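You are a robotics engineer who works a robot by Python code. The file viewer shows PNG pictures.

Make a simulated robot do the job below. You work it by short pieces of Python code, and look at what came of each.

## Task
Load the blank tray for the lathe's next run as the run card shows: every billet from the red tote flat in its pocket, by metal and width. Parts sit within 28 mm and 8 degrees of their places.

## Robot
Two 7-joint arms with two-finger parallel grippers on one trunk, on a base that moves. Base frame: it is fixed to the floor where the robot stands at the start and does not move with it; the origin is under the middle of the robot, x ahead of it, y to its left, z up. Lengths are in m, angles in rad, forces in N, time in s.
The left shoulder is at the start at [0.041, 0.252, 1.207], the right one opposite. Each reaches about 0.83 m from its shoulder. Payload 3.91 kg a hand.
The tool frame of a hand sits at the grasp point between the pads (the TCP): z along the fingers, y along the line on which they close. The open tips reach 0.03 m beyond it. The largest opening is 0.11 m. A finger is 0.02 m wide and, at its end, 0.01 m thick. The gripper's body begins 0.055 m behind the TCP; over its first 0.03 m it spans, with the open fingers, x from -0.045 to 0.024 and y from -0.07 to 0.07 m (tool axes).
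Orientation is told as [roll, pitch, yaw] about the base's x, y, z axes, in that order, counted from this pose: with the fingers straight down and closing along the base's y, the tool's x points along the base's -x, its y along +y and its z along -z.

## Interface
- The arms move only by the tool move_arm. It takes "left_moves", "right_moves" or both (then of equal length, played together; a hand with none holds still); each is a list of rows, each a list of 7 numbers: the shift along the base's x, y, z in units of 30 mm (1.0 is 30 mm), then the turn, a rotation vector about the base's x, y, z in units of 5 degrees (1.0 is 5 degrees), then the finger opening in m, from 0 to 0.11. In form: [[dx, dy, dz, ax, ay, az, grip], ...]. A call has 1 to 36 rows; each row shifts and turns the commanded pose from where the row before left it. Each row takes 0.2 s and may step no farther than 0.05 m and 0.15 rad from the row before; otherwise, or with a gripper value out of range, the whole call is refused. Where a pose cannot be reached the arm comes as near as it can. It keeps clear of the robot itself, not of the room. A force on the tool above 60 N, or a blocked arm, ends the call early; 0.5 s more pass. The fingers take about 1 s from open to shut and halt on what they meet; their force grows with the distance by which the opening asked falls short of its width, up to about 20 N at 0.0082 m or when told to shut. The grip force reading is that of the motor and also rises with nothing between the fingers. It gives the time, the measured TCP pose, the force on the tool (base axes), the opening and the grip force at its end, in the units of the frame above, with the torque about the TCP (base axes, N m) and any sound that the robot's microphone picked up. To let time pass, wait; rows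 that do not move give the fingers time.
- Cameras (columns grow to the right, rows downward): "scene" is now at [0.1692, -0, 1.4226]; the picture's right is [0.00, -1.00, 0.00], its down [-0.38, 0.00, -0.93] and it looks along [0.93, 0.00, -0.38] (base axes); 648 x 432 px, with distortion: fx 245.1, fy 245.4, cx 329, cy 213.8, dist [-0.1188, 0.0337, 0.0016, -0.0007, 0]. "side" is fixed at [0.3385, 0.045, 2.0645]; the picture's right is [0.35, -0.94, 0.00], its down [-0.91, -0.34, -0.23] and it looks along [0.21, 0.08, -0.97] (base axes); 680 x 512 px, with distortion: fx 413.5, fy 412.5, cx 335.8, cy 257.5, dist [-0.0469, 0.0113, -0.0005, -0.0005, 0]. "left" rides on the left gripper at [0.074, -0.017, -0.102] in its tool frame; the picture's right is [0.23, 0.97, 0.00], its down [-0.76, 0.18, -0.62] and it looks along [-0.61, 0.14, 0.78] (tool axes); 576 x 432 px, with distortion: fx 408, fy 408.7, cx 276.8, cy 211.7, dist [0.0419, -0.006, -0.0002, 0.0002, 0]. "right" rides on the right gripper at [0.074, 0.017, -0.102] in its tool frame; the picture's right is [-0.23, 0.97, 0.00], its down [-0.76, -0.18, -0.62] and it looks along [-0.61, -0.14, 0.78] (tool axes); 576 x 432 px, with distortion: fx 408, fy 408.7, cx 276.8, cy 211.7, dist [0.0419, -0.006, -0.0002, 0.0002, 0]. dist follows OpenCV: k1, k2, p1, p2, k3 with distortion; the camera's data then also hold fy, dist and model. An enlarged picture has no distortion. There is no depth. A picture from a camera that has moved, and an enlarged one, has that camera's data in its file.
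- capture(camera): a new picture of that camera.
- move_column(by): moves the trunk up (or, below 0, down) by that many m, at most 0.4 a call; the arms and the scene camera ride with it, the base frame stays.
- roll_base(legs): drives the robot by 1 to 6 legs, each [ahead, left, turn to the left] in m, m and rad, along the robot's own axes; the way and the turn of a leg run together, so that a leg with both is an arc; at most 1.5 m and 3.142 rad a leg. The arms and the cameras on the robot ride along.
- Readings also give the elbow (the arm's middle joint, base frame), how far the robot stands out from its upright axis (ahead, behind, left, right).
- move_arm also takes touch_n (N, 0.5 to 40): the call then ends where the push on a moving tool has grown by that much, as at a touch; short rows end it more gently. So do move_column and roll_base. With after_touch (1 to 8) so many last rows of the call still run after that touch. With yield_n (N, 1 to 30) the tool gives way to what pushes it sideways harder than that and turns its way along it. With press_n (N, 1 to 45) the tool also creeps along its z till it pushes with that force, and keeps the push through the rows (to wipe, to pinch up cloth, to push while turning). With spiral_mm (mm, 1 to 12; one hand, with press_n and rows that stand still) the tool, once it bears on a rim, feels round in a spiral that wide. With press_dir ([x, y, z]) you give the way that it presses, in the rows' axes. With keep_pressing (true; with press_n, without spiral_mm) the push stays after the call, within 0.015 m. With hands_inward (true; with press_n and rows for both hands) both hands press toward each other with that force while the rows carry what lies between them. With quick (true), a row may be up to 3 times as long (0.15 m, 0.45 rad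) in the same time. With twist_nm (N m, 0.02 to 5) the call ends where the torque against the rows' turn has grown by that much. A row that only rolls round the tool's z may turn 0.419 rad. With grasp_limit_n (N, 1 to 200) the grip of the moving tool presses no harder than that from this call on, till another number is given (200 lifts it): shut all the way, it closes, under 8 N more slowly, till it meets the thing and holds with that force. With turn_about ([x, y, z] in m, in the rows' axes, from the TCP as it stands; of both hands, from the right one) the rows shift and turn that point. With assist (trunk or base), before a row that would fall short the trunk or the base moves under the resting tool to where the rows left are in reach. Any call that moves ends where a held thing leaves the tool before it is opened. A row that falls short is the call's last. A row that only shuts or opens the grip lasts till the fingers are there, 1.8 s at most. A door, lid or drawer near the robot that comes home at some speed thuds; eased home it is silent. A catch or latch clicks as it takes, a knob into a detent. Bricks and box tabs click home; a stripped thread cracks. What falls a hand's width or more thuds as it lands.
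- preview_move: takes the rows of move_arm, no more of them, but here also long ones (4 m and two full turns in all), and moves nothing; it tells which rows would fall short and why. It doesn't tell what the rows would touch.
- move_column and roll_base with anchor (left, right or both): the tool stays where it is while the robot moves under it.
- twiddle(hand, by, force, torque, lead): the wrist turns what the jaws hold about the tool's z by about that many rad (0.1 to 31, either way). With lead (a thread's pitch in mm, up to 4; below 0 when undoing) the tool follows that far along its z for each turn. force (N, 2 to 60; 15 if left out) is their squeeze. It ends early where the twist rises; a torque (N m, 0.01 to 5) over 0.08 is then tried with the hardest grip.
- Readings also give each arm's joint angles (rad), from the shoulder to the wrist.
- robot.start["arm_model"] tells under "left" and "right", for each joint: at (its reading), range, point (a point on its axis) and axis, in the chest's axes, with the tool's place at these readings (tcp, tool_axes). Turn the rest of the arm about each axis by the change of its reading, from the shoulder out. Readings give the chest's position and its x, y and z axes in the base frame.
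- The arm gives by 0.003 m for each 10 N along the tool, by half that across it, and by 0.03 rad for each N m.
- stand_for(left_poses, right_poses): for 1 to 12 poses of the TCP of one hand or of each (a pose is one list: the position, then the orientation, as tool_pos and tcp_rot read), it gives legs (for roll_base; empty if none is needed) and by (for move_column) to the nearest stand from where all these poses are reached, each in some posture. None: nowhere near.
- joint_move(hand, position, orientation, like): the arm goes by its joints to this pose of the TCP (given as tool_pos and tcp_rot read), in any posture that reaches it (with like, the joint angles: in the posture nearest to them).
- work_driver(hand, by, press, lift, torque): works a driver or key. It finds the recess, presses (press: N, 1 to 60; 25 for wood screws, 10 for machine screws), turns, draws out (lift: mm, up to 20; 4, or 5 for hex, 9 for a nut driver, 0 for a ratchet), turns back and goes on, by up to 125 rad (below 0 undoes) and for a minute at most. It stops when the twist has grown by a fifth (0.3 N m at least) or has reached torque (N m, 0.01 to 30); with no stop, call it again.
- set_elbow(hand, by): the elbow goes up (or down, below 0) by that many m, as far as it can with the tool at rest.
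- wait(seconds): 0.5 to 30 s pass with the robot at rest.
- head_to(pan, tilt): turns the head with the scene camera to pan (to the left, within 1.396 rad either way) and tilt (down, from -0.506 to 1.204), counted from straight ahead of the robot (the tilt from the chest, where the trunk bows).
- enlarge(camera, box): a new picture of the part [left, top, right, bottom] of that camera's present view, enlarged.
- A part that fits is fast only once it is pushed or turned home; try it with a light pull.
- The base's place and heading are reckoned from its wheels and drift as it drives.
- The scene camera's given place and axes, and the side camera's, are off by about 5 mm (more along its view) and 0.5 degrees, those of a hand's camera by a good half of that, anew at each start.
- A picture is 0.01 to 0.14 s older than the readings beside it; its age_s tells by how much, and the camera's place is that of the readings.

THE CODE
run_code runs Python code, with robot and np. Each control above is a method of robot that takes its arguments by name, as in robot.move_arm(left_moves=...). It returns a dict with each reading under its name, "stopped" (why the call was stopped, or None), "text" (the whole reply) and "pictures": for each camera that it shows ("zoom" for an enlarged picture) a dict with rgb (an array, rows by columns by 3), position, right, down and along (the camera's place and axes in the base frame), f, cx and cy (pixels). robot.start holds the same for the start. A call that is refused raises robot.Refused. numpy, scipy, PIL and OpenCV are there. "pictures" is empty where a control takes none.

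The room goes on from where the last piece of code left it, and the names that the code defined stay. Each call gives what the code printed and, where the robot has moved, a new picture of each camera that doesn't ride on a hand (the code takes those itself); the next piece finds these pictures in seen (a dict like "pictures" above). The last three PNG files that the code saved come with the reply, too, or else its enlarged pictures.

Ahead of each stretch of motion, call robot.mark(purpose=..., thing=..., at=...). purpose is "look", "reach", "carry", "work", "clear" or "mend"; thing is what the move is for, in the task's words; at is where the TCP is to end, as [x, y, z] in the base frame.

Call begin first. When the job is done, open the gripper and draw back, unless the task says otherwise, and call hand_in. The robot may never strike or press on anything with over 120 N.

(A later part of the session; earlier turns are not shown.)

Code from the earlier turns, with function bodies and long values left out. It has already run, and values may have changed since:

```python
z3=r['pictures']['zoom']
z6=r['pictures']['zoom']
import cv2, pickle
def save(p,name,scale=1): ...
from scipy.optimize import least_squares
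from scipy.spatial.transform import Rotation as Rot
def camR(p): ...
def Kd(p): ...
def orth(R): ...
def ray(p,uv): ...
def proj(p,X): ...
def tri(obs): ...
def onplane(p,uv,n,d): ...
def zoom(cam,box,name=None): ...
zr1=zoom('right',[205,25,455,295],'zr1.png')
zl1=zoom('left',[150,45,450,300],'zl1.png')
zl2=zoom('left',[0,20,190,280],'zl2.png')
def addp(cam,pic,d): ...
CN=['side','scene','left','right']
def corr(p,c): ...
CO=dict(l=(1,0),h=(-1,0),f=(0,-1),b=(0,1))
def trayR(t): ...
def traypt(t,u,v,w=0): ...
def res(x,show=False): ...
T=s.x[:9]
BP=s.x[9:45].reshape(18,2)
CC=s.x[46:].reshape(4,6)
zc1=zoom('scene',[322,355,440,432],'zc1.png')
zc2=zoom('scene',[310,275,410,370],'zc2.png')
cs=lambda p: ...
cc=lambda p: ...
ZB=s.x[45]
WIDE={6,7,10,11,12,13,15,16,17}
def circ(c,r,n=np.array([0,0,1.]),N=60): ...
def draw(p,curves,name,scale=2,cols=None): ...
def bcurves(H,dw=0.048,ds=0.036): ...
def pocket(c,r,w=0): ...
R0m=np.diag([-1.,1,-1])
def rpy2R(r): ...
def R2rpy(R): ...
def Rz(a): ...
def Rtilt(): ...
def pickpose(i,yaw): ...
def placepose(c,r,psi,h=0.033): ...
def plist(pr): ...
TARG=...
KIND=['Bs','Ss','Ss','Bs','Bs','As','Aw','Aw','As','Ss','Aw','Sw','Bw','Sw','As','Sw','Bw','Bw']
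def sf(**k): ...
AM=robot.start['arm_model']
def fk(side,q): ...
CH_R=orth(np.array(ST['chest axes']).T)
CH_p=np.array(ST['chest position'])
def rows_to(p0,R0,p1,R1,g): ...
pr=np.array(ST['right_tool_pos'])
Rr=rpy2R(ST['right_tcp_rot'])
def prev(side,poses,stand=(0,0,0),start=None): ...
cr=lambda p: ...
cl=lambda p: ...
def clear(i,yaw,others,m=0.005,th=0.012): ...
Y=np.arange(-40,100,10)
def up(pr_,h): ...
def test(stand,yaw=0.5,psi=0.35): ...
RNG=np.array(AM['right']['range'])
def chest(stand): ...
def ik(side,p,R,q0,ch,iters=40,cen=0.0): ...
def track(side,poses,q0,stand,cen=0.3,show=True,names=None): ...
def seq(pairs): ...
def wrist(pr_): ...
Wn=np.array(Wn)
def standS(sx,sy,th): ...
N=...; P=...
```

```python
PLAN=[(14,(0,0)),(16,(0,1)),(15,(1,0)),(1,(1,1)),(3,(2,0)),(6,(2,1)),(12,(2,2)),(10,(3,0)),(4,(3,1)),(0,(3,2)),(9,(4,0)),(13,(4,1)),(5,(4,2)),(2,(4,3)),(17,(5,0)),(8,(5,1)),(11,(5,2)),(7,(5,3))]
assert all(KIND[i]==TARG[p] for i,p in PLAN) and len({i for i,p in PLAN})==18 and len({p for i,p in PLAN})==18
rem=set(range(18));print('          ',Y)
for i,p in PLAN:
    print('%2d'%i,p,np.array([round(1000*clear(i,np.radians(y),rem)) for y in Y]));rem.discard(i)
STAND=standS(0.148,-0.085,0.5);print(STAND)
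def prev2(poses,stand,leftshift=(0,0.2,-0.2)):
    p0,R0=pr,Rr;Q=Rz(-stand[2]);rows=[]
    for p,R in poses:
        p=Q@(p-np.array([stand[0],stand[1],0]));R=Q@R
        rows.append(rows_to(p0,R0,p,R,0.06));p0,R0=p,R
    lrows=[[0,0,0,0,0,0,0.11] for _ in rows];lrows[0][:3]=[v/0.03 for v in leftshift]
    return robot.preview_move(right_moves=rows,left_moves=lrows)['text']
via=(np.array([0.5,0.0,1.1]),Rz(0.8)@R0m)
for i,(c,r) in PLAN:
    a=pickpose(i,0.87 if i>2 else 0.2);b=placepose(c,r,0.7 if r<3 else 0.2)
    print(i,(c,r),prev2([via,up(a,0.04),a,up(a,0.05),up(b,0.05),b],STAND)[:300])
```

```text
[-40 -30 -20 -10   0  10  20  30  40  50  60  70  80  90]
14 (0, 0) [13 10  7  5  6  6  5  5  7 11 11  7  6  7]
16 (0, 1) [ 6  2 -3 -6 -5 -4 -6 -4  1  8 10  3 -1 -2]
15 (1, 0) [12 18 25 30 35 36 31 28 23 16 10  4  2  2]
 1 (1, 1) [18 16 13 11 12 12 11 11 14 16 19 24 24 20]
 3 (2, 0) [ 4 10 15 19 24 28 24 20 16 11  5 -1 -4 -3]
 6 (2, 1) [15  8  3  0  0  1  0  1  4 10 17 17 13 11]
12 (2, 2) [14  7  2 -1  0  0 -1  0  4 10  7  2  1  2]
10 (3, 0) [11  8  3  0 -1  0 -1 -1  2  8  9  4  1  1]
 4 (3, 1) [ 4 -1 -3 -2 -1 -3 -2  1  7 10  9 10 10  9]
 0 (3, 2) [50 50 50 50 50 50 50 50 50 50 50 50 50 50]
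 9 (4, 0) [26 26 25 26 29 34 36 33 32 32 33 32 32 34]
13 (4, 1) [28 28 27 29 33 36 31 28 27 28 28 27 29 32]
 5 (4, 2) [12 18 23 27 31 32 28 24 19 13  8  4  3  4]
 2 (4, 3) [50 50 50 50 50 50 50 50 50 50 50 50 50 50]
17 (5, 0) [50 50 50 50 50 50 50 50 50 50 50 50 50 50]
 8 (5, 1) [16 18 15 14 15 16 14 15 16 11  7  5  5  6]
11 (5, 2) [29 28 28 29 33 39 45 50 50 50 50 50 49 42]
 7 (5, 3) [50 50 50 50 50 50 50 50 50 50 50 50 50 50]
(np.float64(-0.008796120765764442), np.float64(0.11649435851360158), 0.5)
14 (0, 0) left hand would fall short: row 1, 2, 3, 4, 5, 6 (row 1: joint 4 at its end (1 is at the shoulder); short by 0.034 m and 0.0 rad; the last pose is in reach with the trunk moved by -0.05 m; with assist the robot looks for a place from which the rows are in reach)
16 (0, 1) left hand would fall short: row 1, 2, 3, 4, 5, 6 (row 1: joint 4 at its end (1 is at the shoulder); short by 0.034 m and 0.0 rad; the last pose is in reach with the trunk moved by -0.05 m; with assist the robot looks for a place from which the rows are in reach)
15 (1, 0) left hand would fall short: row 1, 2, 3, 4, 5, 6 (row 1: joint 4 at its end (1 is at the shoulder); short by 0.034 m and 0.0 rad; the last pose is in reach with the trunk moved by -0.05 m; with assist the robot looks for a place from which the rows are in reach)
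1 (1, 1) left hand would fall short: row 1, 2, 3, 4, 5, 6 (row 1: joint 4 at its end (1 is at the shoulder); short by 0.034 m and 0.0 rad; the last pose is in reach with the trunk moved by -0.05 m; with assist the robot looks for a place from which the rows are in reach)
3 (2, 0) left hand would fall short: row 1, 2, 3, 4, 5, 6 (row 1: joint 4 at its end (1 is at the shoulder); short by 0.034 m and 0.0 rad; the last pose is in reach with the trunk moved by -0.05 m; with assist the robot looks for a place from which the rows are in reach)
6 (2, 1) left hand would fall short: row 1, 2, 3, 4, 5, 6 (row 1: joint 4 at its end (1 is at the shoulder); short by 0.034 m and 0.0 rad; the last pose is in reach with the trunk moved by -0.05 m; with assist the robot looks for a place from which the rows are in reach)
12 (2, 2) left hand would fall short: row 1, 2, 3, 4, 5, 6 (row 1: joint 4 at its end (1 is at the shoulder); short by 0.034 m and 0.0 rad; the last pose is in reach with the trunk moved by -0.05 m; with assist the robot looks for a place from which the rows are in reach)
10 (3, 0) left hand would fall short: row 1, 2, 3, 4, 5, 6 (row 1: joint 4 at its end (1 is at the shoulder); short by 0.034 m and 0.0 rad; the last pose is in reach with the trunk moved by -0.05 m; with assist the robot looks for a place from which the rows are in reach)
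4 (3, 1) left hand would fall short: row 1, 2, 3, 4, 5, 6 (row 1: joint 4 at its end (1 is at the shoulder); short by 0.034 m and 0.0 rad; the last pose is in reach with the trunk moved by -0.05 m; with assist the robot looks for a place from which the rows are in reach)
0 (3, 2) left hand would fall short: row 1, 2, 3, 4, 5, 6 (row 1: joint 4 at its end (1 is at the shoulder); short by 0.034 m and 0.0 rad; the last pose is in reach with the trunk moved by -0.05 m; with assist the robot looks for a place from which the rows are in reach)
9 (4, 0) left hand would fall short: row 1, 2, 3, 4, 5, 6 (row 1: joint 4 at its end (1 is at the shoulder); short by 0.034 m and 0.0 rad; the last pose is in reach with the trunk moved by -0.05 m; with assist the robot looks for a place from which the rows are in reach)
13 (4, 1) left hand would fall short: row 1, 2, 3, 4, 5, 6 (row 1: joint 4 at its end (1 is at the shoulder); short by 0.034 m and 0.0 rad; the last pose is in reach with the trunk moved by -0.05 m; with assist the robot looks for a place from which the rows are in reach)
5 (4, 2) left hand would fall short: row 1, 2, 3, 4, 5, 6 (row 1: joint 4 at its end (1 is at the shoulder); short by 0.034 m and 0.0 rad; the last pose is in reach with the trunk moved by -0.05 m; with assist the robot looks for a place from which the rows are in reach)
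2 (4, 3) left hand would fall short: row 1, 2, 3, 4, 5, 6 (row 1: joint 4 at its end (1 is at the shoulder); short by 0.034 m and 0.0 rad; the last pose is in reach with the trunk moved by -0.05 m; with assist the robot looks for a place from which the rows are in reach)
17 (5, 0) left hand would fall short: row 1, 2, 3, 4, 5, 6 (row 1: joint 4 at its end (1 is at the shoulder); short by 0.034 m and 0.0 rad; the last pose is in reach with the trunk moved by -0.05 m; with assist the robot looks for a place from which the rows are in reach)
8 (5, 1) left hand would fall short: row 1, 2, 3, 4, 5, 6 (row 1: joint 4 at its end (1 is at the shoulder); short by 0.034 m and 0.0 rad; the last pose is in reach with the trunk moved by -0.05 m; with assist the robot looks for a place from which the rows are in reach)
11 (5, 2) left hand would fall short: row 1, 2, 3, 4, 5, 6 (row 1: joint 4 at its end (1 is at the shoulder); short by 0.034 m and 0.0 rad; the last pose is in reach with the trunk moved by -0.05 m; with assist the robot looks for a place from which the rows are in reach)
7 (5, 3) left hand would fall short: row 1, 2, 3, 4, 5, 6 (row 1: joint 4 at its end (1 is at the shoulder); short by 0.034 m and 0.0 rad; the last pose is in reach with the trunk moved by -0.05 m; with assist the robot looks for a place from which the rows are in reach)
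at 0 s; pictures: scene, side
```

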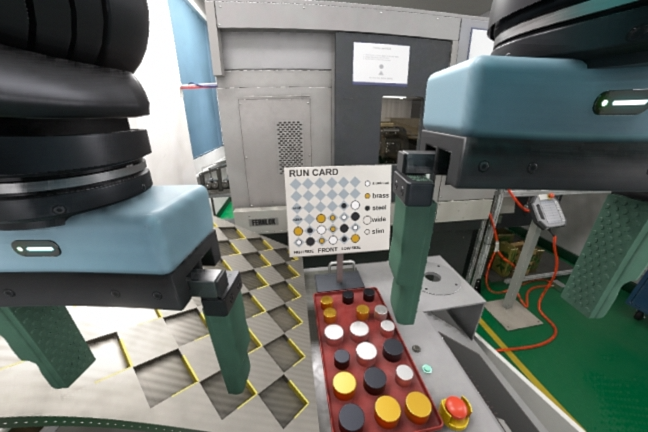

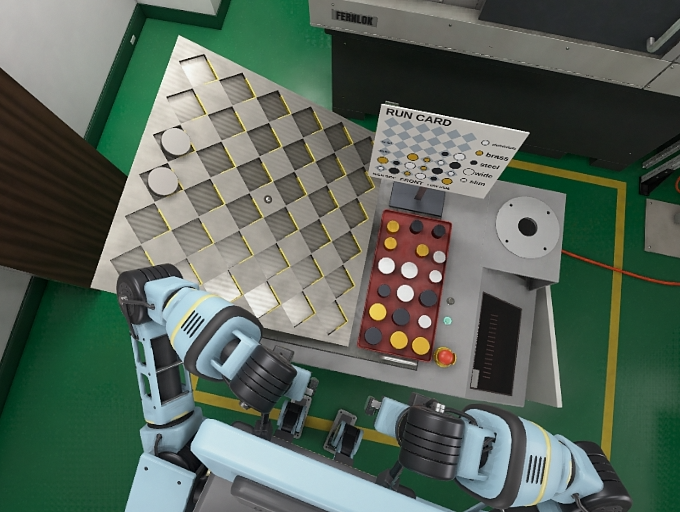

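```python
print(prev2([via,up(pickpose(14,.87),0.04),up(placepose(0,0,.7),0.05)],STAND,(0.02,0.22,-0.05)))
th=0.5;V=np.array([[np.sin(th),-(1-np.cos(th))],[1-np.cos(th),np.sin(th)]])/th
al=np.linalg.solve(V,np.array(STAND[:2])+[-0.0027+0.0,-0.0024]-np.array([-0.0027,-0.0024]));print(al)
def show(r):
    print({k:r[k] for k in ('t','stopped','right_tool_pos','right_tcp_rot','right_force','right_grip_width','right_finger_force','right_joint angles','right_elbow','chest position') if k in r})
endp=Rz(0.5)@pr+np.array([STAND[0],STAND[1],0])
robot.mark(purpose='reach',thing='stand from which the red tote and the tray are in reach',at=[float(v) for v in endp])
LAST=robot.roll_base(legs=[[float(al[0]),float(al[1]),0.5]]);print(LAST['text'])
```

```text
every row is in reach
[0.0205 0.1163]
t: 2.5
left_tool_pos: [0.1667, 0.3608, 1.2849]
left_tcp_rot: [0.0, 0.001, 0.515]
left_force: [-0.1, -0.4, 0.6]
left_torque: [0.0, -0.03, -0.01]
left_grip_width: 0.1104
left_finger_force: 0.2
left_joint angles: [2.243, 0.503, -0.988, 2.08, -0.873, 2.011, -1.307]
left_elbow: [0.077, 0.6144, 1.3258]
right_tool_pos: [0.2839, 0.1674, 1.3406]
right_tcp_rot: [0.0, 0.0, 0.514]
right_force: [-0.5, -0.2, -0.2]
right_torque: [-0.02, 0.02, 0.0]
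right_grip_width: 0.11
right_finger_force: 0.1
right_joint angles: [2.505, 0.475, -1.18, 1.868, 2.351, -1.962, 1.67]
right_elbow: [0.4268, -0.0725, 1.3947]
trunk travel left (down, up): [-0.463, 0.051]
robot x, y, heading: [-0.0108, 0.1195, 0.516]
stands out: [0.395, 0.28, 0.465, 0.45]
chest position: [0.0083, 0.1294, 1.2138]
chest axes: [[0.8258, 0.4665, -0.3169], [-0.4918, 0.8707, 0.0004], [0.2761, 0.1556, 0.9485]]
head pan, tilt: [0.0, 0.389]
at 2 s; pictures: scene, side
```

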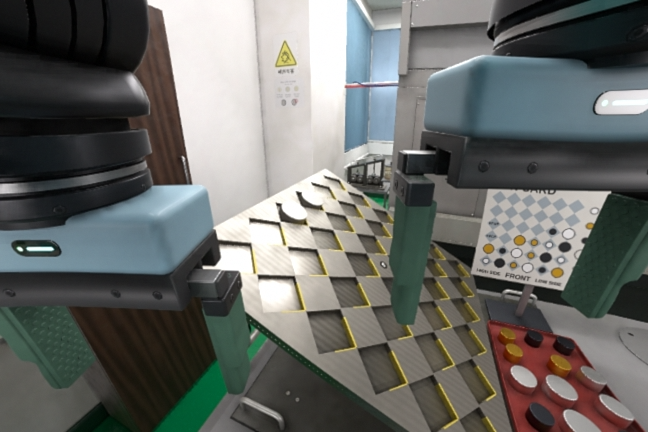

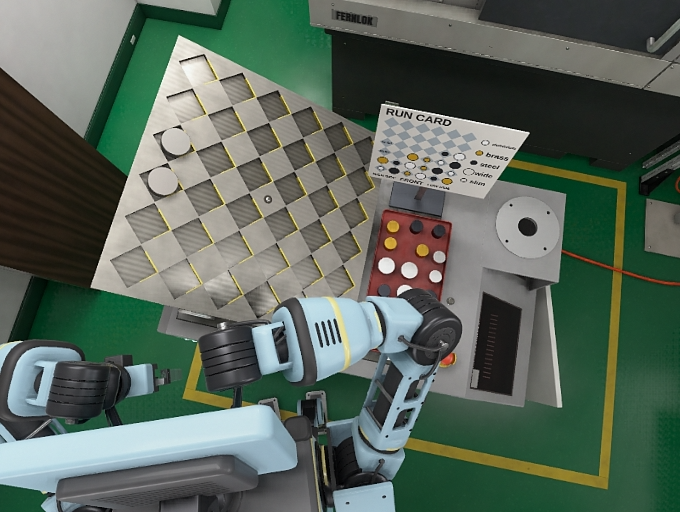

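```python
y1=zoom('scene',[200,170,500,432]);y2=zoom('scene',[440,290,648,432]);y3=zoom('right',[0,0,576,300]);y4=zoom('left',[0,0,576,300])
allp=lambda:[pocket(c,r) for c in range(6) for r in range(6)]
tops=lambda:[circ(np.r_[BP[i],ZB],0.024 if i in WIDE else 0.018) for i in range(18)]
draw(cc(y1),allp(),'o1.png');draw(cc(y2),allp()+tops(),'o2.png');draw(cr(y3),allp()+tops(),'o3.png')
```

```text
at 2 s; pictures: o1.png, o2.png, o3.png
```

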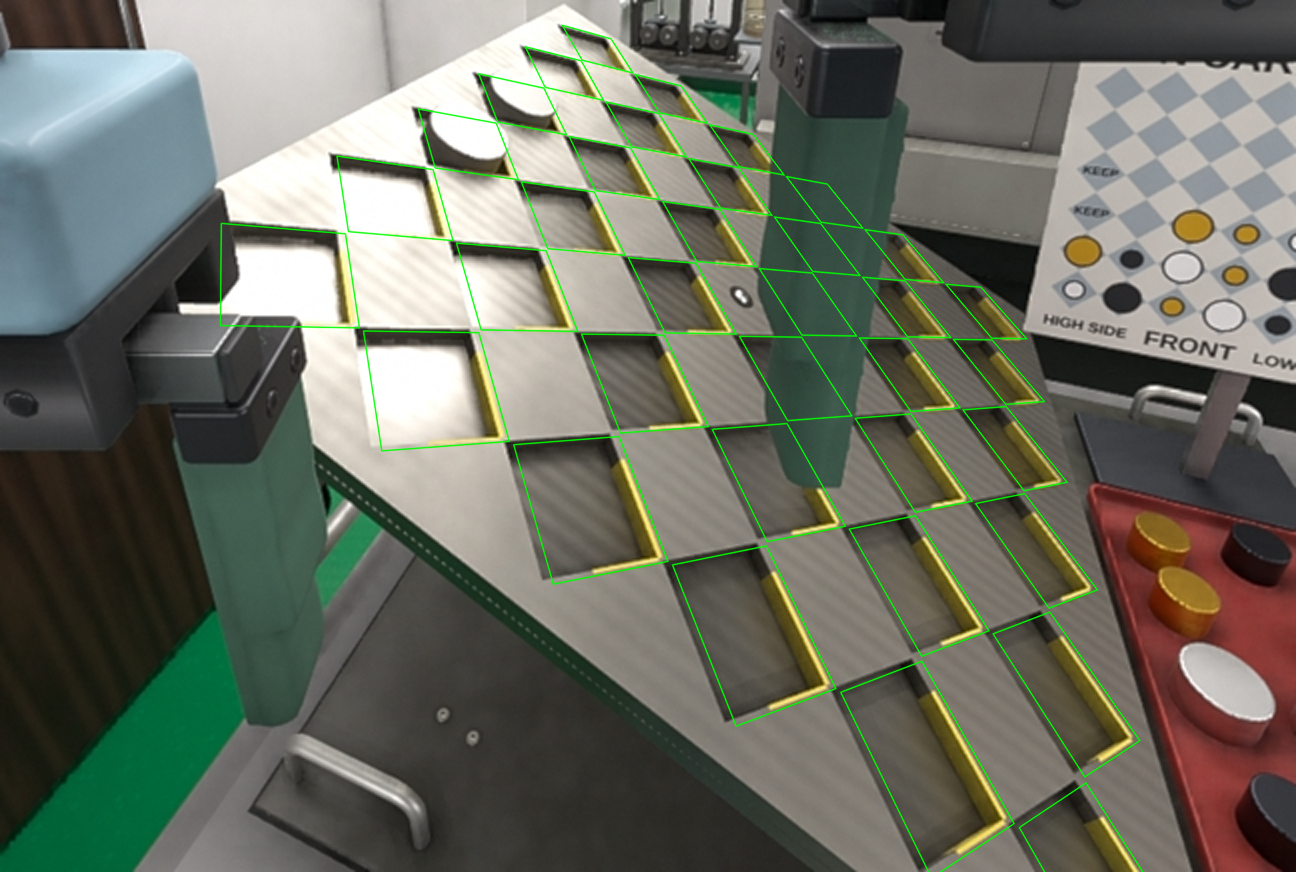

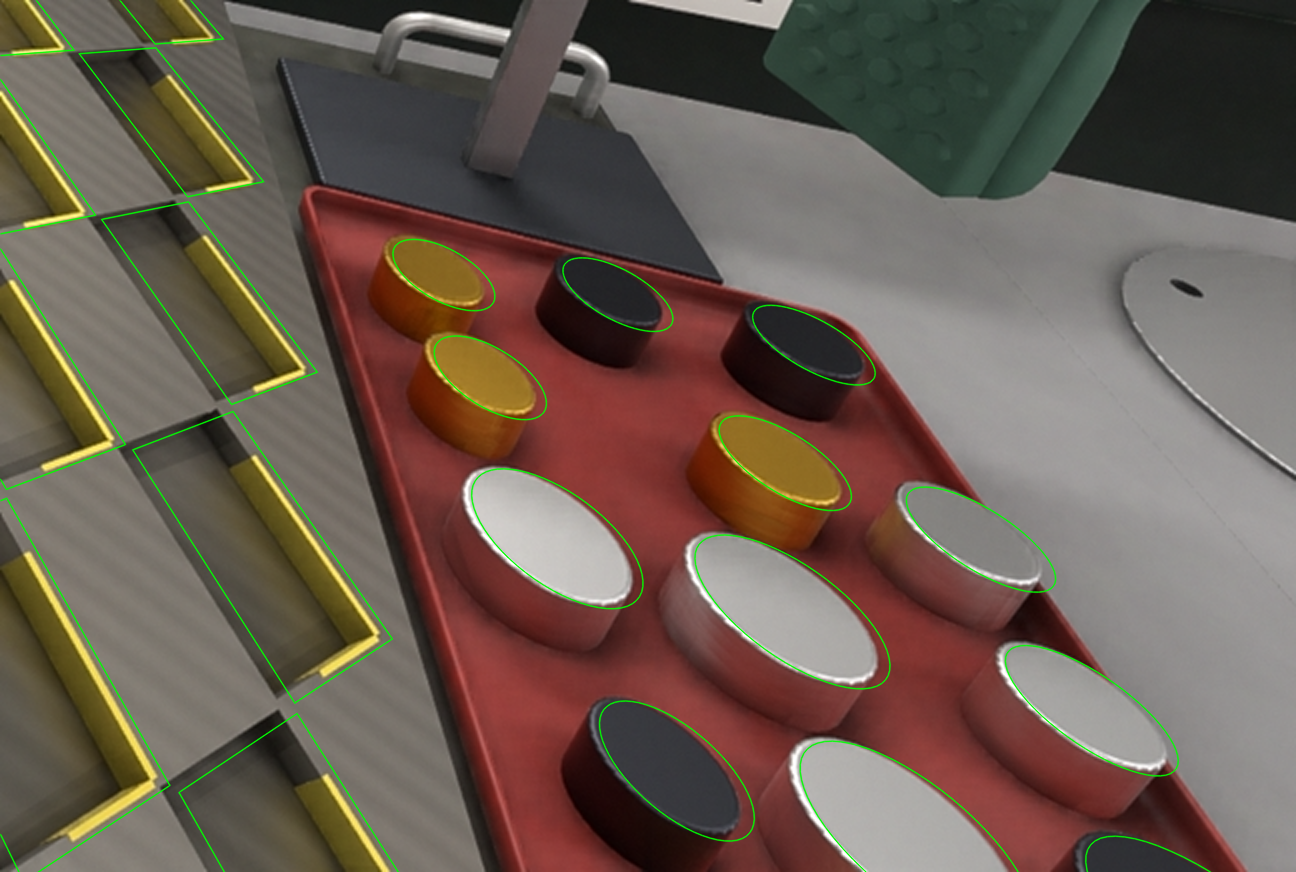

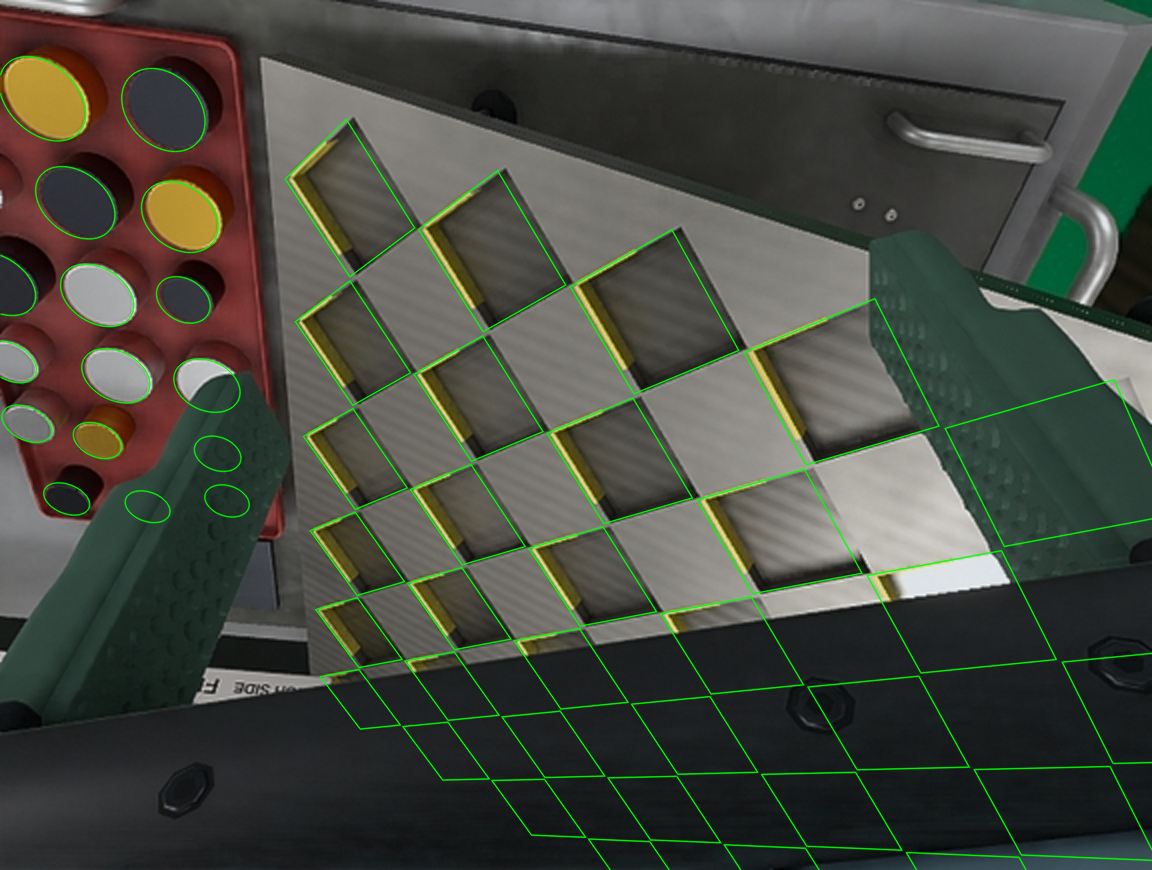

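```python
def cur(side='right'): return np.array(LAST[side+'_tool_pos'],float),rpy2R(LAST[side+'_tcp_rot'])
def bez(P,n=400):
    P=np.array(P,float);t=np.linspace(0,1,n)[:,None];from math import comb
    k=len(P)-1;return sum(comb(k,i)*t**i*(1-t)**(k-i)*P[i] for i in range(k+1))
def timed(C,vmax=0.042,acc=0.012,v0=0.0,v1=0.0,nmin=2):
    # C dense curve -> arclength fractions at rows
    ds=np.linalg.norm(np.diff(C,axis=0),axis=1);S=np.r_[0,np.cumsum(ds)];Ltot=S[-1]
    sg=np.linspace(0,Ltot,600);v=np.minimum(vmax,np.minimum(np.sqrt(v0**2+2*acc*sg),np.sqrt(v1**2+2*acc*(Ltot-sg))))
    tt=np.r_[0,np.cumsum(np.diff(sg)/np.maximum((v[1:]+v[:-1])/2,1e-5))];n=max(int(np.ceil(tt[-1])),nmin)
    sk=np.interp(np.linspace(0,tt[-1],n+1)[1:],tt,sg)
    return np.c_[[np.interp(sk,S,C[:,j]) for j in range(3)]].T,sk,Ltot
def smooth(x): x=np.clip(x,0,1);return x*x*(3-2*x)
def poses_along(C,Ra,Rb,s0=0.0,s1=0.0,**k):
    rv=Rot.from_matrix(Rb@Ra.T).as_rotvec();nmin=2
    while True:
        P,sk,Ltot=timed(C,nmin=nmin,**k);x=np.clip((sk-s0)/max(Ltot-s0-s1,1e-6),0,1);a=0.5*x+0.5*smooth(x)
        if np.diff(np.r_[0,a]).max()*np.linalg.norm(rv)<0.135: break
        nmin=len(P)+1
    return [(p,Rot.from_rotvec(rv*b).as_matrix()@Ra) for p,b in zip(P,a)]
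def torows(start,poses,g):
    p0,R0=start;rows=[];g=np.broadcast_to(g,len(poses))
    for (p,R),gg in zip(poses,g): rows.append(rows_to(p0,R0,p,R,float(gg)));p0,R0=p,R
    return rows
def shoulder(): return np.array(LAST['chest position'])+orth(np.array(LAST['chest axes']).T)@np.array([0.02,-0.252,0])
def wd(poses): 
    d=[np.linalg.norm(wrist(p)-shoulder()) for p in poses];return round(min(d),3),round(max(d),3)
p0,Ra=cur();goal=np.r_[BP[14]+[0.001,0.002],ZB+0.065];Rb=Rz(np.radians(52))@R0m
C=bez([p0,p0+[0.14,-0.08,-0.05],goal+[0,0.0,0.16],goal])
ps=poses_along(C,Ra,Rb,0,0.03);rows=torows((p0,Ra),ps,np.linspace(0.105,0.049,len(ps)-4).tolist()+[0.049]*4)
lp,lR=cur('left');lg=lp+Rz(0.516)@np.array([0.02,0.22,-0.05])
a=smooth(np.arange(1,len(ps)+1)/(len(ps)-4));lrows=torows((lp,lR),[(lp+(lg-lp)*x,lR) for x in a],0.11)
print(len(ps),wd(ps),shoulder());pv=robot.preview_move(right_moves=rows,left_moves=lrows)['text'];print(pv)
if 'every row' in pv:
    robot.mark(purpose='reach',thing='slim aluminium billet in the red tote',at=[float(v) for v in goal])
    LAST=robot.move_arm(right_moves=rows,left_moves=lrows);show(LAST);print(goal,LAST['left_tool_pos'],LAST['left_elbow'])
    h1=zoom('right',[0,0,576,432]);draw(cr(h1),allp()+tops(),'o1.png');print({k:v for k,v in h1.items() if k!='rgb'})
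```

```text
17 (np.float64(0.352), np.float64(0.428)) [ 0.1487 -0.0807  1.2074]
every row is in reach
{'t': 6.5, 'stopped': None, 'right_tool_pos': [0.5064, -0.1567, 0.9897], 'right_tcp_rot': [0.0, 0.003, 0.911], 'right_force': [0.9, 1.3, 1.0], 'right_grip_width': 0.0493, 'right_finger_force': 0.0, 'right_joint angles': [2.03, 1.723, -1.782, 2.117, 1.515, -1.518, 0.002], 'right_elbow': [0.2961, -0.3799, 1.1989], 'chest position': [0.0082, 0.1299, 1.2137]}
[ 0.5046 -0.1572  0.989 ] [0.0757, 0.5619, 1.2338] [-0.1694, 0.6758, 1.2768]
{'position': array([ 0.4469, -0.2035,  1.0918]), 'right': array([-0.6296,  0.777 ,  0.0007]), 'down': array([0.6088, 0.4927, 0.6218]), 'along': array([ 0.4828,  0.3919, -0.7832]), 'f': 415.8, 'cx': 277.2, 'cy': 213.2, 'age_s': 0.03}
at 6 s; pictures: scene, side, o1.png
```

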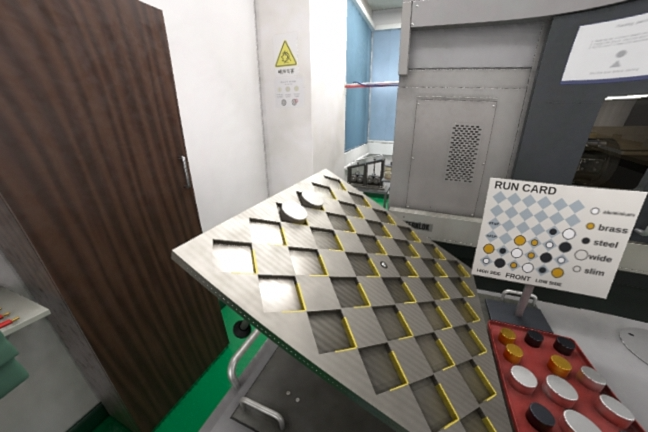

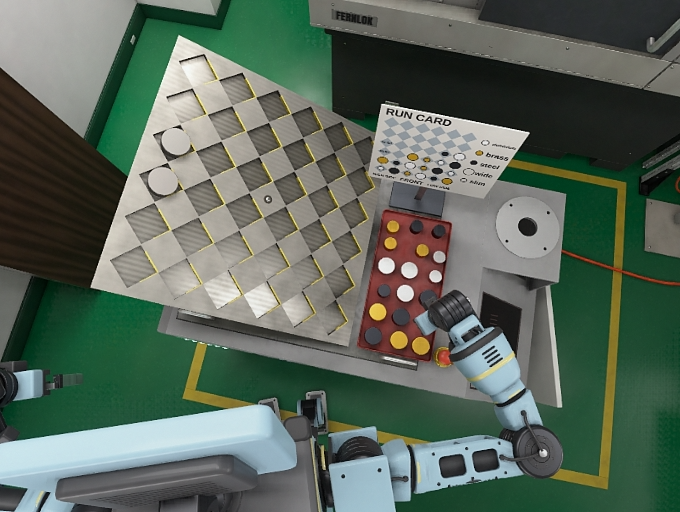

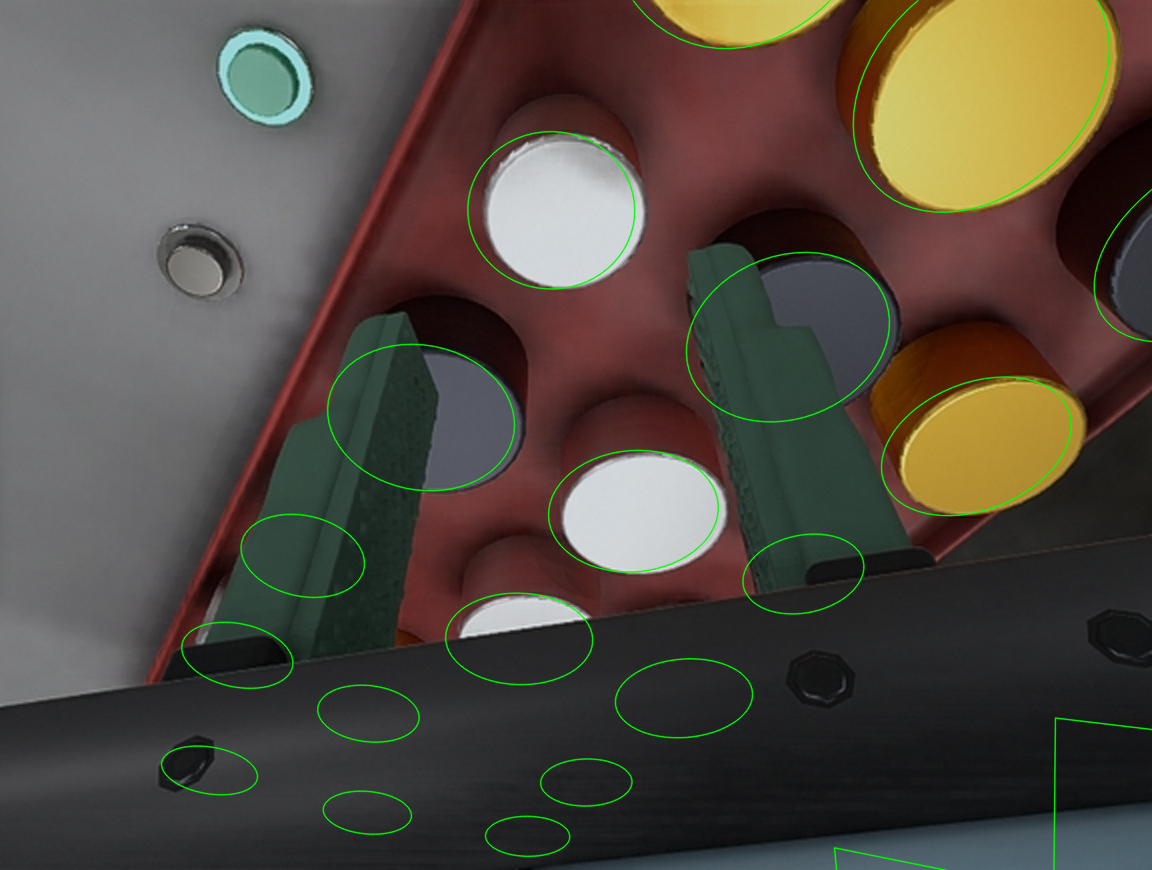

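```python
from scipy.ndimage import map_coordinates, gaussian_filter
y5=zoom('scene',[160,165,500,432]);y6=zoom('side',[90,130,330,340]);y7=zoom('side',[230,170,400,350])
VIEWS=[]
def addview(cam,pic,old=False,rem=None,filled=(),tool=None,pk=True,bl=True,sig=1.0):
    v=dict(cam=cam,pic=pic,old=old,rem=set(range(18)) if rem is None else set(rem),filled=set(filled)|{(0,2),(0,3)},pk=pk,bl=bl,sig=sig)
    im=pic['rgb'].astype(float);v['im']=gaussian_filter(np.sqrt(im/255)*255,(0.7,0.7,0))
    r_,g_,b_=[gaussian_filter(im[...,k],1.5) for k in range(3)]
    m=((g_>r_*1.22)&(g_>b_*1.05)&(g_>25)).astype(np.uint8)
    if cam in('right','left'):
        # body: rays beyond the body's edge
        H_,W_=m.shape;uu,vv=np.meshgrid(np.arange(W_),np.arange(H_));xn=(uu-pic['cx'])/pic['f'];yn=(vv-pic['cy'])/pic['f']
        sg=1 if cam=='right' else -1
        m|=(yn>0.24-sg*0.148*xn-0.012).astype(np.uint8)
    v['mask']=cv2.dilate(m,np.ones((9,9),np.uint8))>0
    VIEWS.append(v);return v
NP=9+36+1+2+24+3
def unpack(x): return x[:9],x[9:45].reshape(18,2),x[45],x[46:48],x[48:72].reshape(4,6),x[72:75]
def campose(pic,cam,old,x,dv=None):
    C=x[48:72].reshape(4,6)[CN.index(cam)].copy()
    if dv is not None: C=C+dv
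    R=orth(camR(pic));pos=pic['position']+R.T@C[:3];R=Rot.from_rotvec(C[3:]).as_matrix()@R
    if old or cam=='side':
        Q=Rz(x[74]);pos=Q@pos+np.array([x[72],x[73],0]);R=R@Q.T
    return pos,R
def vproj(v,x,X,dv=None):
    pos,R=campose(v['pic'],v['cam'],v['old'],x,dv);Xc=(X-pos)@R.T;p=v['pic']
    return np.c_[p['f']*Xc[:,0]/Xc[:,2]+p['cx'],p['f']*Xc[:,1]/Xc[:,2]+p['cy']],Xc[:,2]
def featX(F,x):
    # F rows: kind(0 pocket,1 billet), a,b, c,d
    t,B,zb,D,_,_=unpack(x);X=np.zeros((len(F),3));k=F[:,0]==0
    X[k]=t[:3]+np.c_[F[k,1]*t[6]+F[k,3]*t[8],F[k,2]*t[7]+F[k,4]*t[8],np.zeros(k.sum())]@trayR(t).T
    k=~k;i=F[k,1].astype(int);r=np.where(F[k,2]>0,D[0],D[1])/2
    X[k]=np.c_[B[i]+r[:,None]*F[k,3:5],np.full(k.sum(),zb)];return X
def feats(v):
    F=[];F2=[]
    if v['pk']:
      for c in range(6):
        for r in range(5):
            if (c,r) in v['filled']: continue
            for a,b,fr in [('h','f',(.15,.3,.5,.7,.85)),('h','b',(.15,.3,.5,.7,.85)),('f','l',(.12,.25)),('b','l',(.1,.17))]:
                A=np.array(CO[a],float);Bq=np.array(CO[b],float)
                for f in fr: F.append([0,c,r,*(A+(Bq-A)*f)]);F2.append([0,c,r,*(A+(Bq-A)*(f+0.01))])
    if v['bl']:
      for i in v['rem']:
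        for th in np.linspace(0,2*np.pi,24,endpoint=False):
            F.append([1,i,i in WIDE,np.cos(th),np.sin(th)]);F2.append([1,i,i in WIDE,np.cos(th+.01),np.sin(th+.01)])
    return np.array(F,float),np.array(F2,float)
def measure(v,x,wmm,dv=None):
    F,F2=feats(v);uv,z=vproj(v,x,featX(F,x),dv);uv2,_=vproj(v,x,featX(F2,x),dv);H_,W_=v['mask'].shape
    ok=(z>0.03)&(uv[:,0]>8)&(uv[:,0]<W_-8)&(uv[:,1]>8)&(uv[:,1]<H_-8)
    ok[ok]&=~v['mask'][uv[ok,1].astype(int),uv[ok,0].astype(int)]
    F,uv,uv2,z=F[ok],uv[ok],uv2[ok],z[ok]
    if len(F)==0: v['E']=(F,uv,uv,z);return
    t=uv2-uv;t/=np.linalg.norm(t,axis=1,keepdims=True);n=np.c_[-t[:,1],t[:,0]]
    w=np.maximum(wmm*1e-3*v['pic']['f']/z,2.0);s_=np.linspace(-1,1,41)
    prof=0
    for dt in(-2,-1,0,1,2):
        Pq=uv[:,None]+n[:,None]*(w[:,None]*s_)[...,None]+t[:,None]*dt
        prof=prof+np.stack([map_coordinates(v['im'][...,k],[Pq[...,1],Pq[...,0]],order=1,mode='nearest') for k in range(3)],-1)/5
    g=np.linalg.norm(prof[:,2:]-prof[:,:-2],axis=-1)/(w[:,None]*0.1);k=np.argmax(g*np.exp(-0.5*s_[1:-1]**2),1)
    good=(k>1)&(k<37)&(g[np.arange(len(k)),k]>5)
    off=s_[1:-1][k]*w
    v['E']=(F[good],(uv+n*off[:,None])[good],n[good],z[good])
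def resid(xx):
    x=xx[:NP];out=[]
    for j,v in enumerate(VIEWS):
        F,e,n,z=v['E'];dv=xx[NP+6*j:NP+6*j+6]
        if len(F):
            uv,_=vproj(v,x,featX(F,x),dv);sg=np.hypot(0.6,0.0004*v['pic']['f']/z)*v['sig']
            r_=((uv-e)*n).sum(1)/sg;out.append(np.sign(r_)*np.sqrt(np.log1p(r_**2))*0.5)
        out.append(dv/np.array([.0003]*3+[.001]*3))
    t,B,zb,D,C,dr=unpack(x)
    for j,s_ in enumerate([1,1,.6,.6]): out+=[C[j,:3]/(np.array([.004,.004,.007])*s_),C[j,3:]/(.006*s_)]
    out+=[dr/[.005,.005,.01],(x[:48]-XINIT[:48])/0.05]
    for f in EXTRA: out.append(np.atleast_1d(f(x)))
    return np.concatenate(out)
EXTRA=[]
XINIT=np.r_[T,BP.ravel(),ZB,0.048,0.036,CC.ravel(),0,0,0];XX=XINIT.copy()
def fit(ws=(4,2.5,1.5),only=None,nfev=8):
    global XX,T,BP,ZB,CC,DD,COV
    XX=np.r_[XX,np.zeros(NP+6*len(VIEWS)-len(XX))]
    for w in ws:
        for j,v in enumerate(VIEWS):
            measure(v,XX[:NP],w if (only is None or any(v is o for o in only)) else 1.5,XX[NP+6*j:NP+6*j+6])
        s=least_squares(resid,XX,x_scale='jac',max_nfev=nfev);XX=s.x
    T,BP,ZB,DD,CC,dr=[np.copy(a) for a in unpack(XX[:NP])];ZB=float(ZB);COV=np.linalg.inv(s.jac.T@s.jac);sd=np.sqrt(np.diag(COV))
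    print('T',T,np.degrees(T[3:6]),'sd',sd[:3]);print('ZB %.4f +- %.4f'%(ZB,sd[45]),'D',DD,'drift',dr,'b14',BP[14],sd[37:39]);print('right cam',CC[3],sd[66:72])
    for j,v in enumerate(VIEWS):
        F,e,n,z=v['E']
        if len(F): uv,_=vproj(v,XX[:NP],featX(F,XX[:NP]),XX[NP+6*j:NP+6*j+6]);print(' ',v['cam'],len(F),'%.2f'%np.median(np.abs(((uv-e)*n).sum(1))),end=';')
    print()
def cam_now(pic,cam='right'):
    pos,R=campose(pic,cam,False,XX[:NP]);q=dict(pic);q['position']=pos;q['right'],q['down'],q['along']=R;return q
tops=lambda S=range(18):[circ(np.r_[BP[i],ZB],DD[0]/2 if i in WIDE else DD[1]/2) for i in S]
addview('side',z3,True);addview('side',y6,True);addview('side',y7,True)
addview('scene',zc1,True);addview('scene',zc2,True);addview('scene',z6,True)
addview('left',zl1,True);addview('left',zl2,True);addview('right',zr1,True)
addview('scene',y5);addview('scene',y2);addview('right',y3);addview('right',h1)
import time;t0=time.time()
# start the drift from the overlay's offset
XX[72:75]=[0.0,0.002,0.0]
fit((4,3,2,1.5));print(time.time()-t0)
draw(cam_now(h1),allp()+tops(),'o1.png');draw(cam_now(y5,'scene'),allp()+tops(),'o2.png');draw(cam_now(y3),allp()+tops(),'o3.png')
```

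```text
T [ 0.3556  0.5084  1.21    0.1511  0.5085 -0.0002  0.0981  0.0981  0.0476] [ 8.6576 29.1321 -0.0121] sd [0.0015 0.0013 0.0021]
ZB 0.9233 +- 0.0021 D [0.0469 0.0352] drift [-0.0014  0.0033 -0.0003] b14 [ 0.5019 -0.156 ] [0.0014 0.0015]
right cam [ 0.0003 -0.0015 -0.0023 -0.0022  0.0018 -0.0005] [0.0014 0.0015 0.0021 0.0014 0.0014 0.0016]
  side 522 0.18;  side 324 0.09;  side 561 0.10;  scene 162 0.49;  scene 306 0.25;  scene 457 0.11;  left 144 0.09;  left 301 0.11;  right 449 0.19;  scene 432 0.11;  scene 310 0.20;  right 439 0.10;  right 130 0.42;
27.37353277206421
at 6 s; pictures: o1.png, o2.png, o3.png
```

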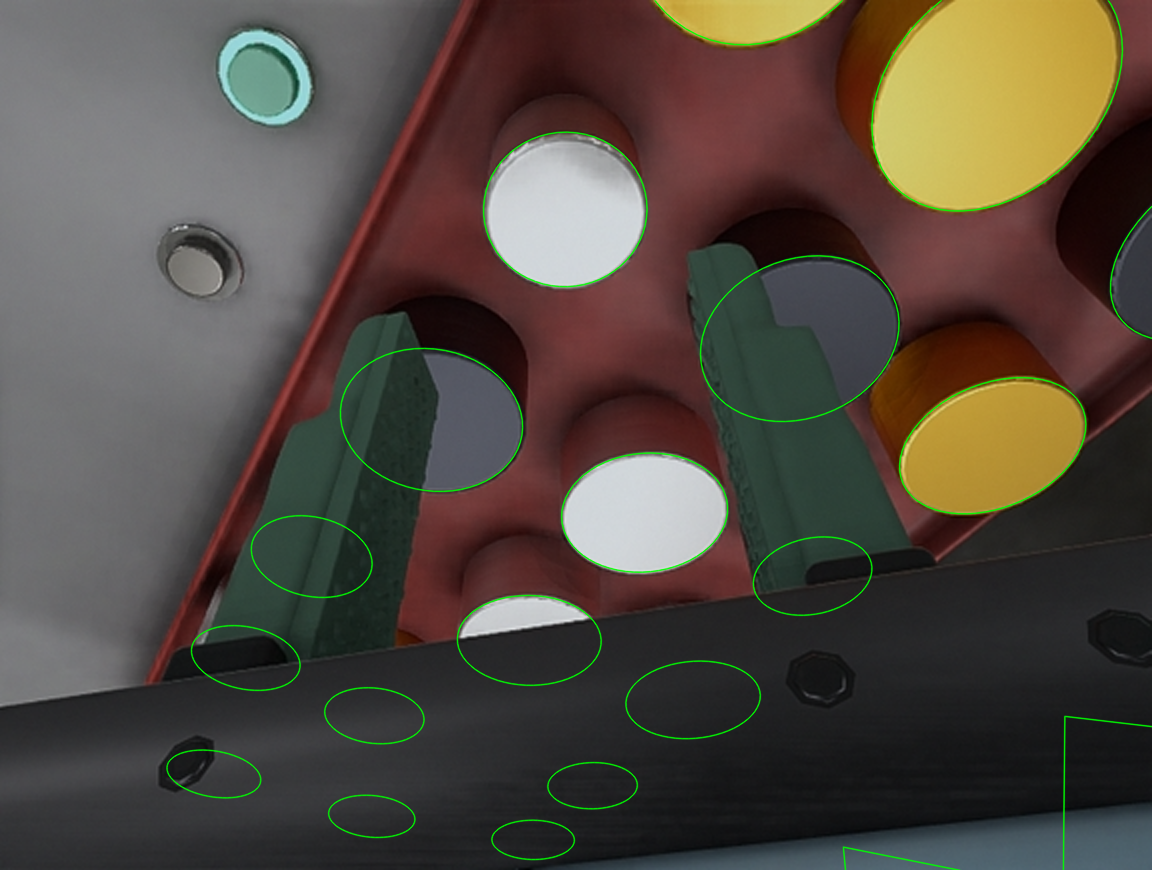

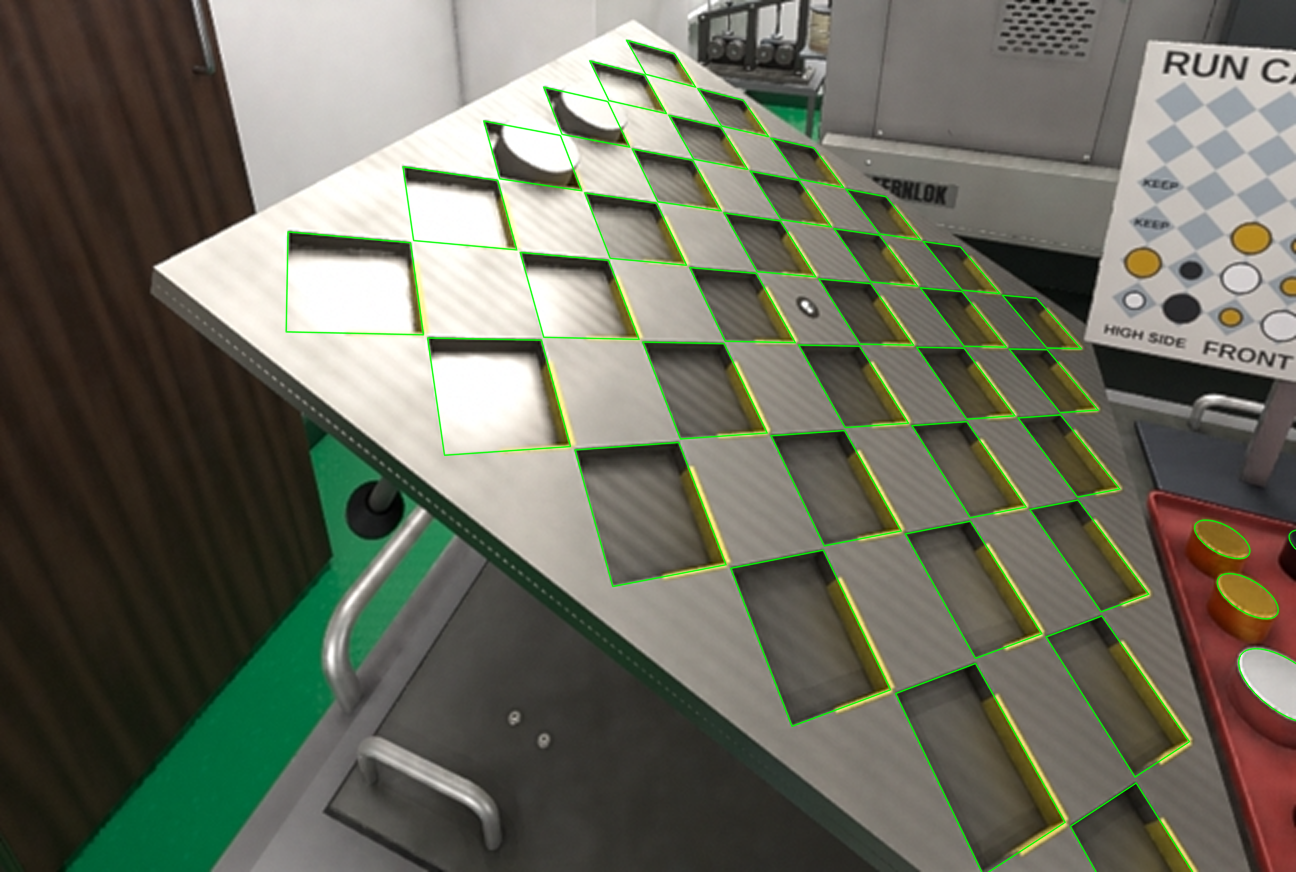

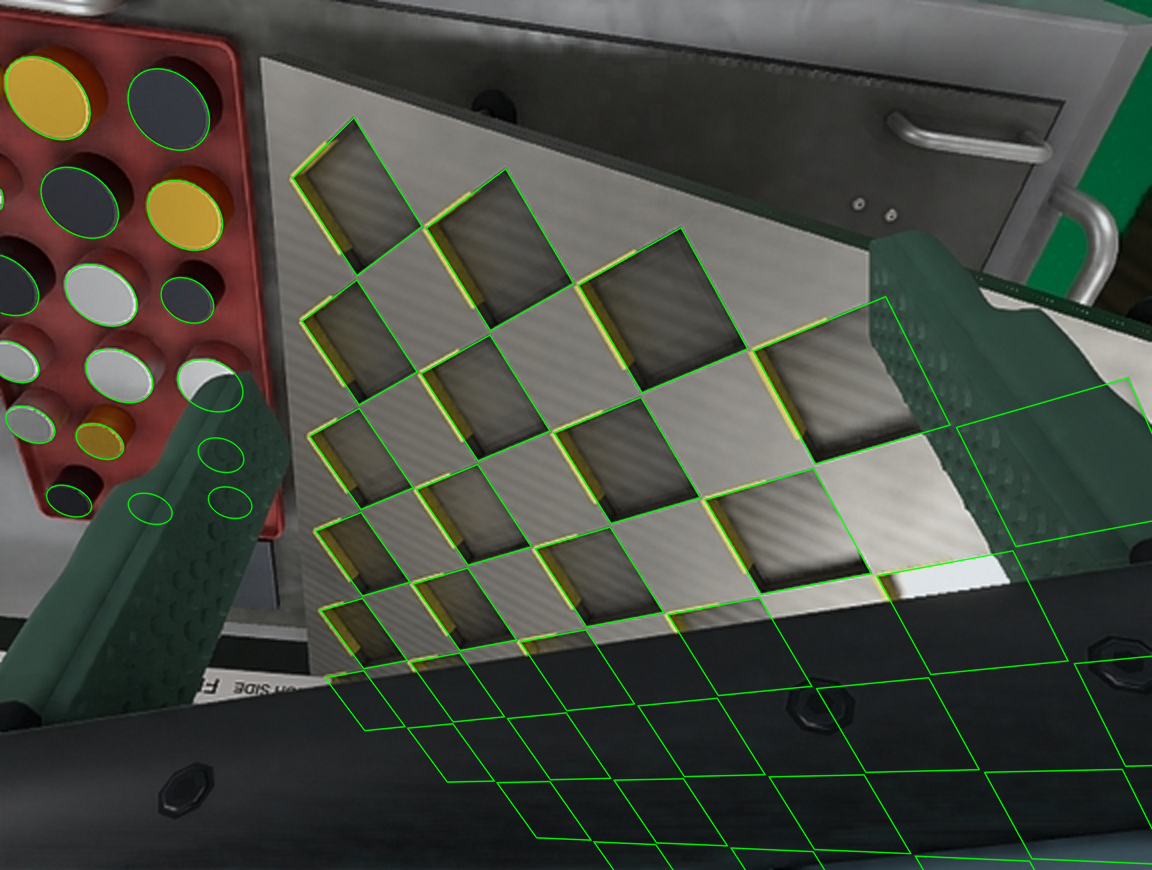

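```python
h2=zoom('right',[150,30,420,232]);
def fingers(p,R,w):
    out=[]
    for sgn in(1,-1):
        for y in (w/2,w/2+0.01):
            out.append(np.array([[0.01,sgn*y,0.0],[0.01,sgn*y,0.03],[-0.01,sgn*y,0.03],[-0.01,sgn*y,0.0]])@R.T+p)
    return out
p,R=cur()
draw(cam_now(h2),fingers(p,R,0.0493)+[circ(np.r_[BP[i],ZB-h],(DD[0] if i in WIDE else DD[1])/2) for i in (14,11,13) for h in (0,0.026)],'o1.png')
# rim: right side line seen in several views -> intersect planes
def plane(q,a,b):
    n=np.cross(*ray(q,[a,b]));n/=np.linalg.norm(n);return n,n@q['position']
def cam_old(pic,cam):
    pos,R=campose(pic,cam,True,XX[:NP]);q=dict(pic);q['position']=pos;q['right'],q['down'],q['along']=R;return q
def rim(z): return np.array([[0.4098,-0.2068,z],[0.8062,-0.146,z]])
h3=zoom('right',[60,0,300,340]);save(h3,'h3.png',2);print({k:v for k,v in h3.items() if k in('f','cx','cy')})
y8=zoom('scene',[290,300,420,400])
draw(cam_now(y8,'scene'),[pocket(c,r,w) for c in range(1,4) for r in range(2) for w in (0,-0.011)],'o2.png')
```

```text
{'f': 527.4, 'cx': 380.3, 'cy': 270.1}
at 6 s; pictures: o1.png, h3.png, o2.png
```

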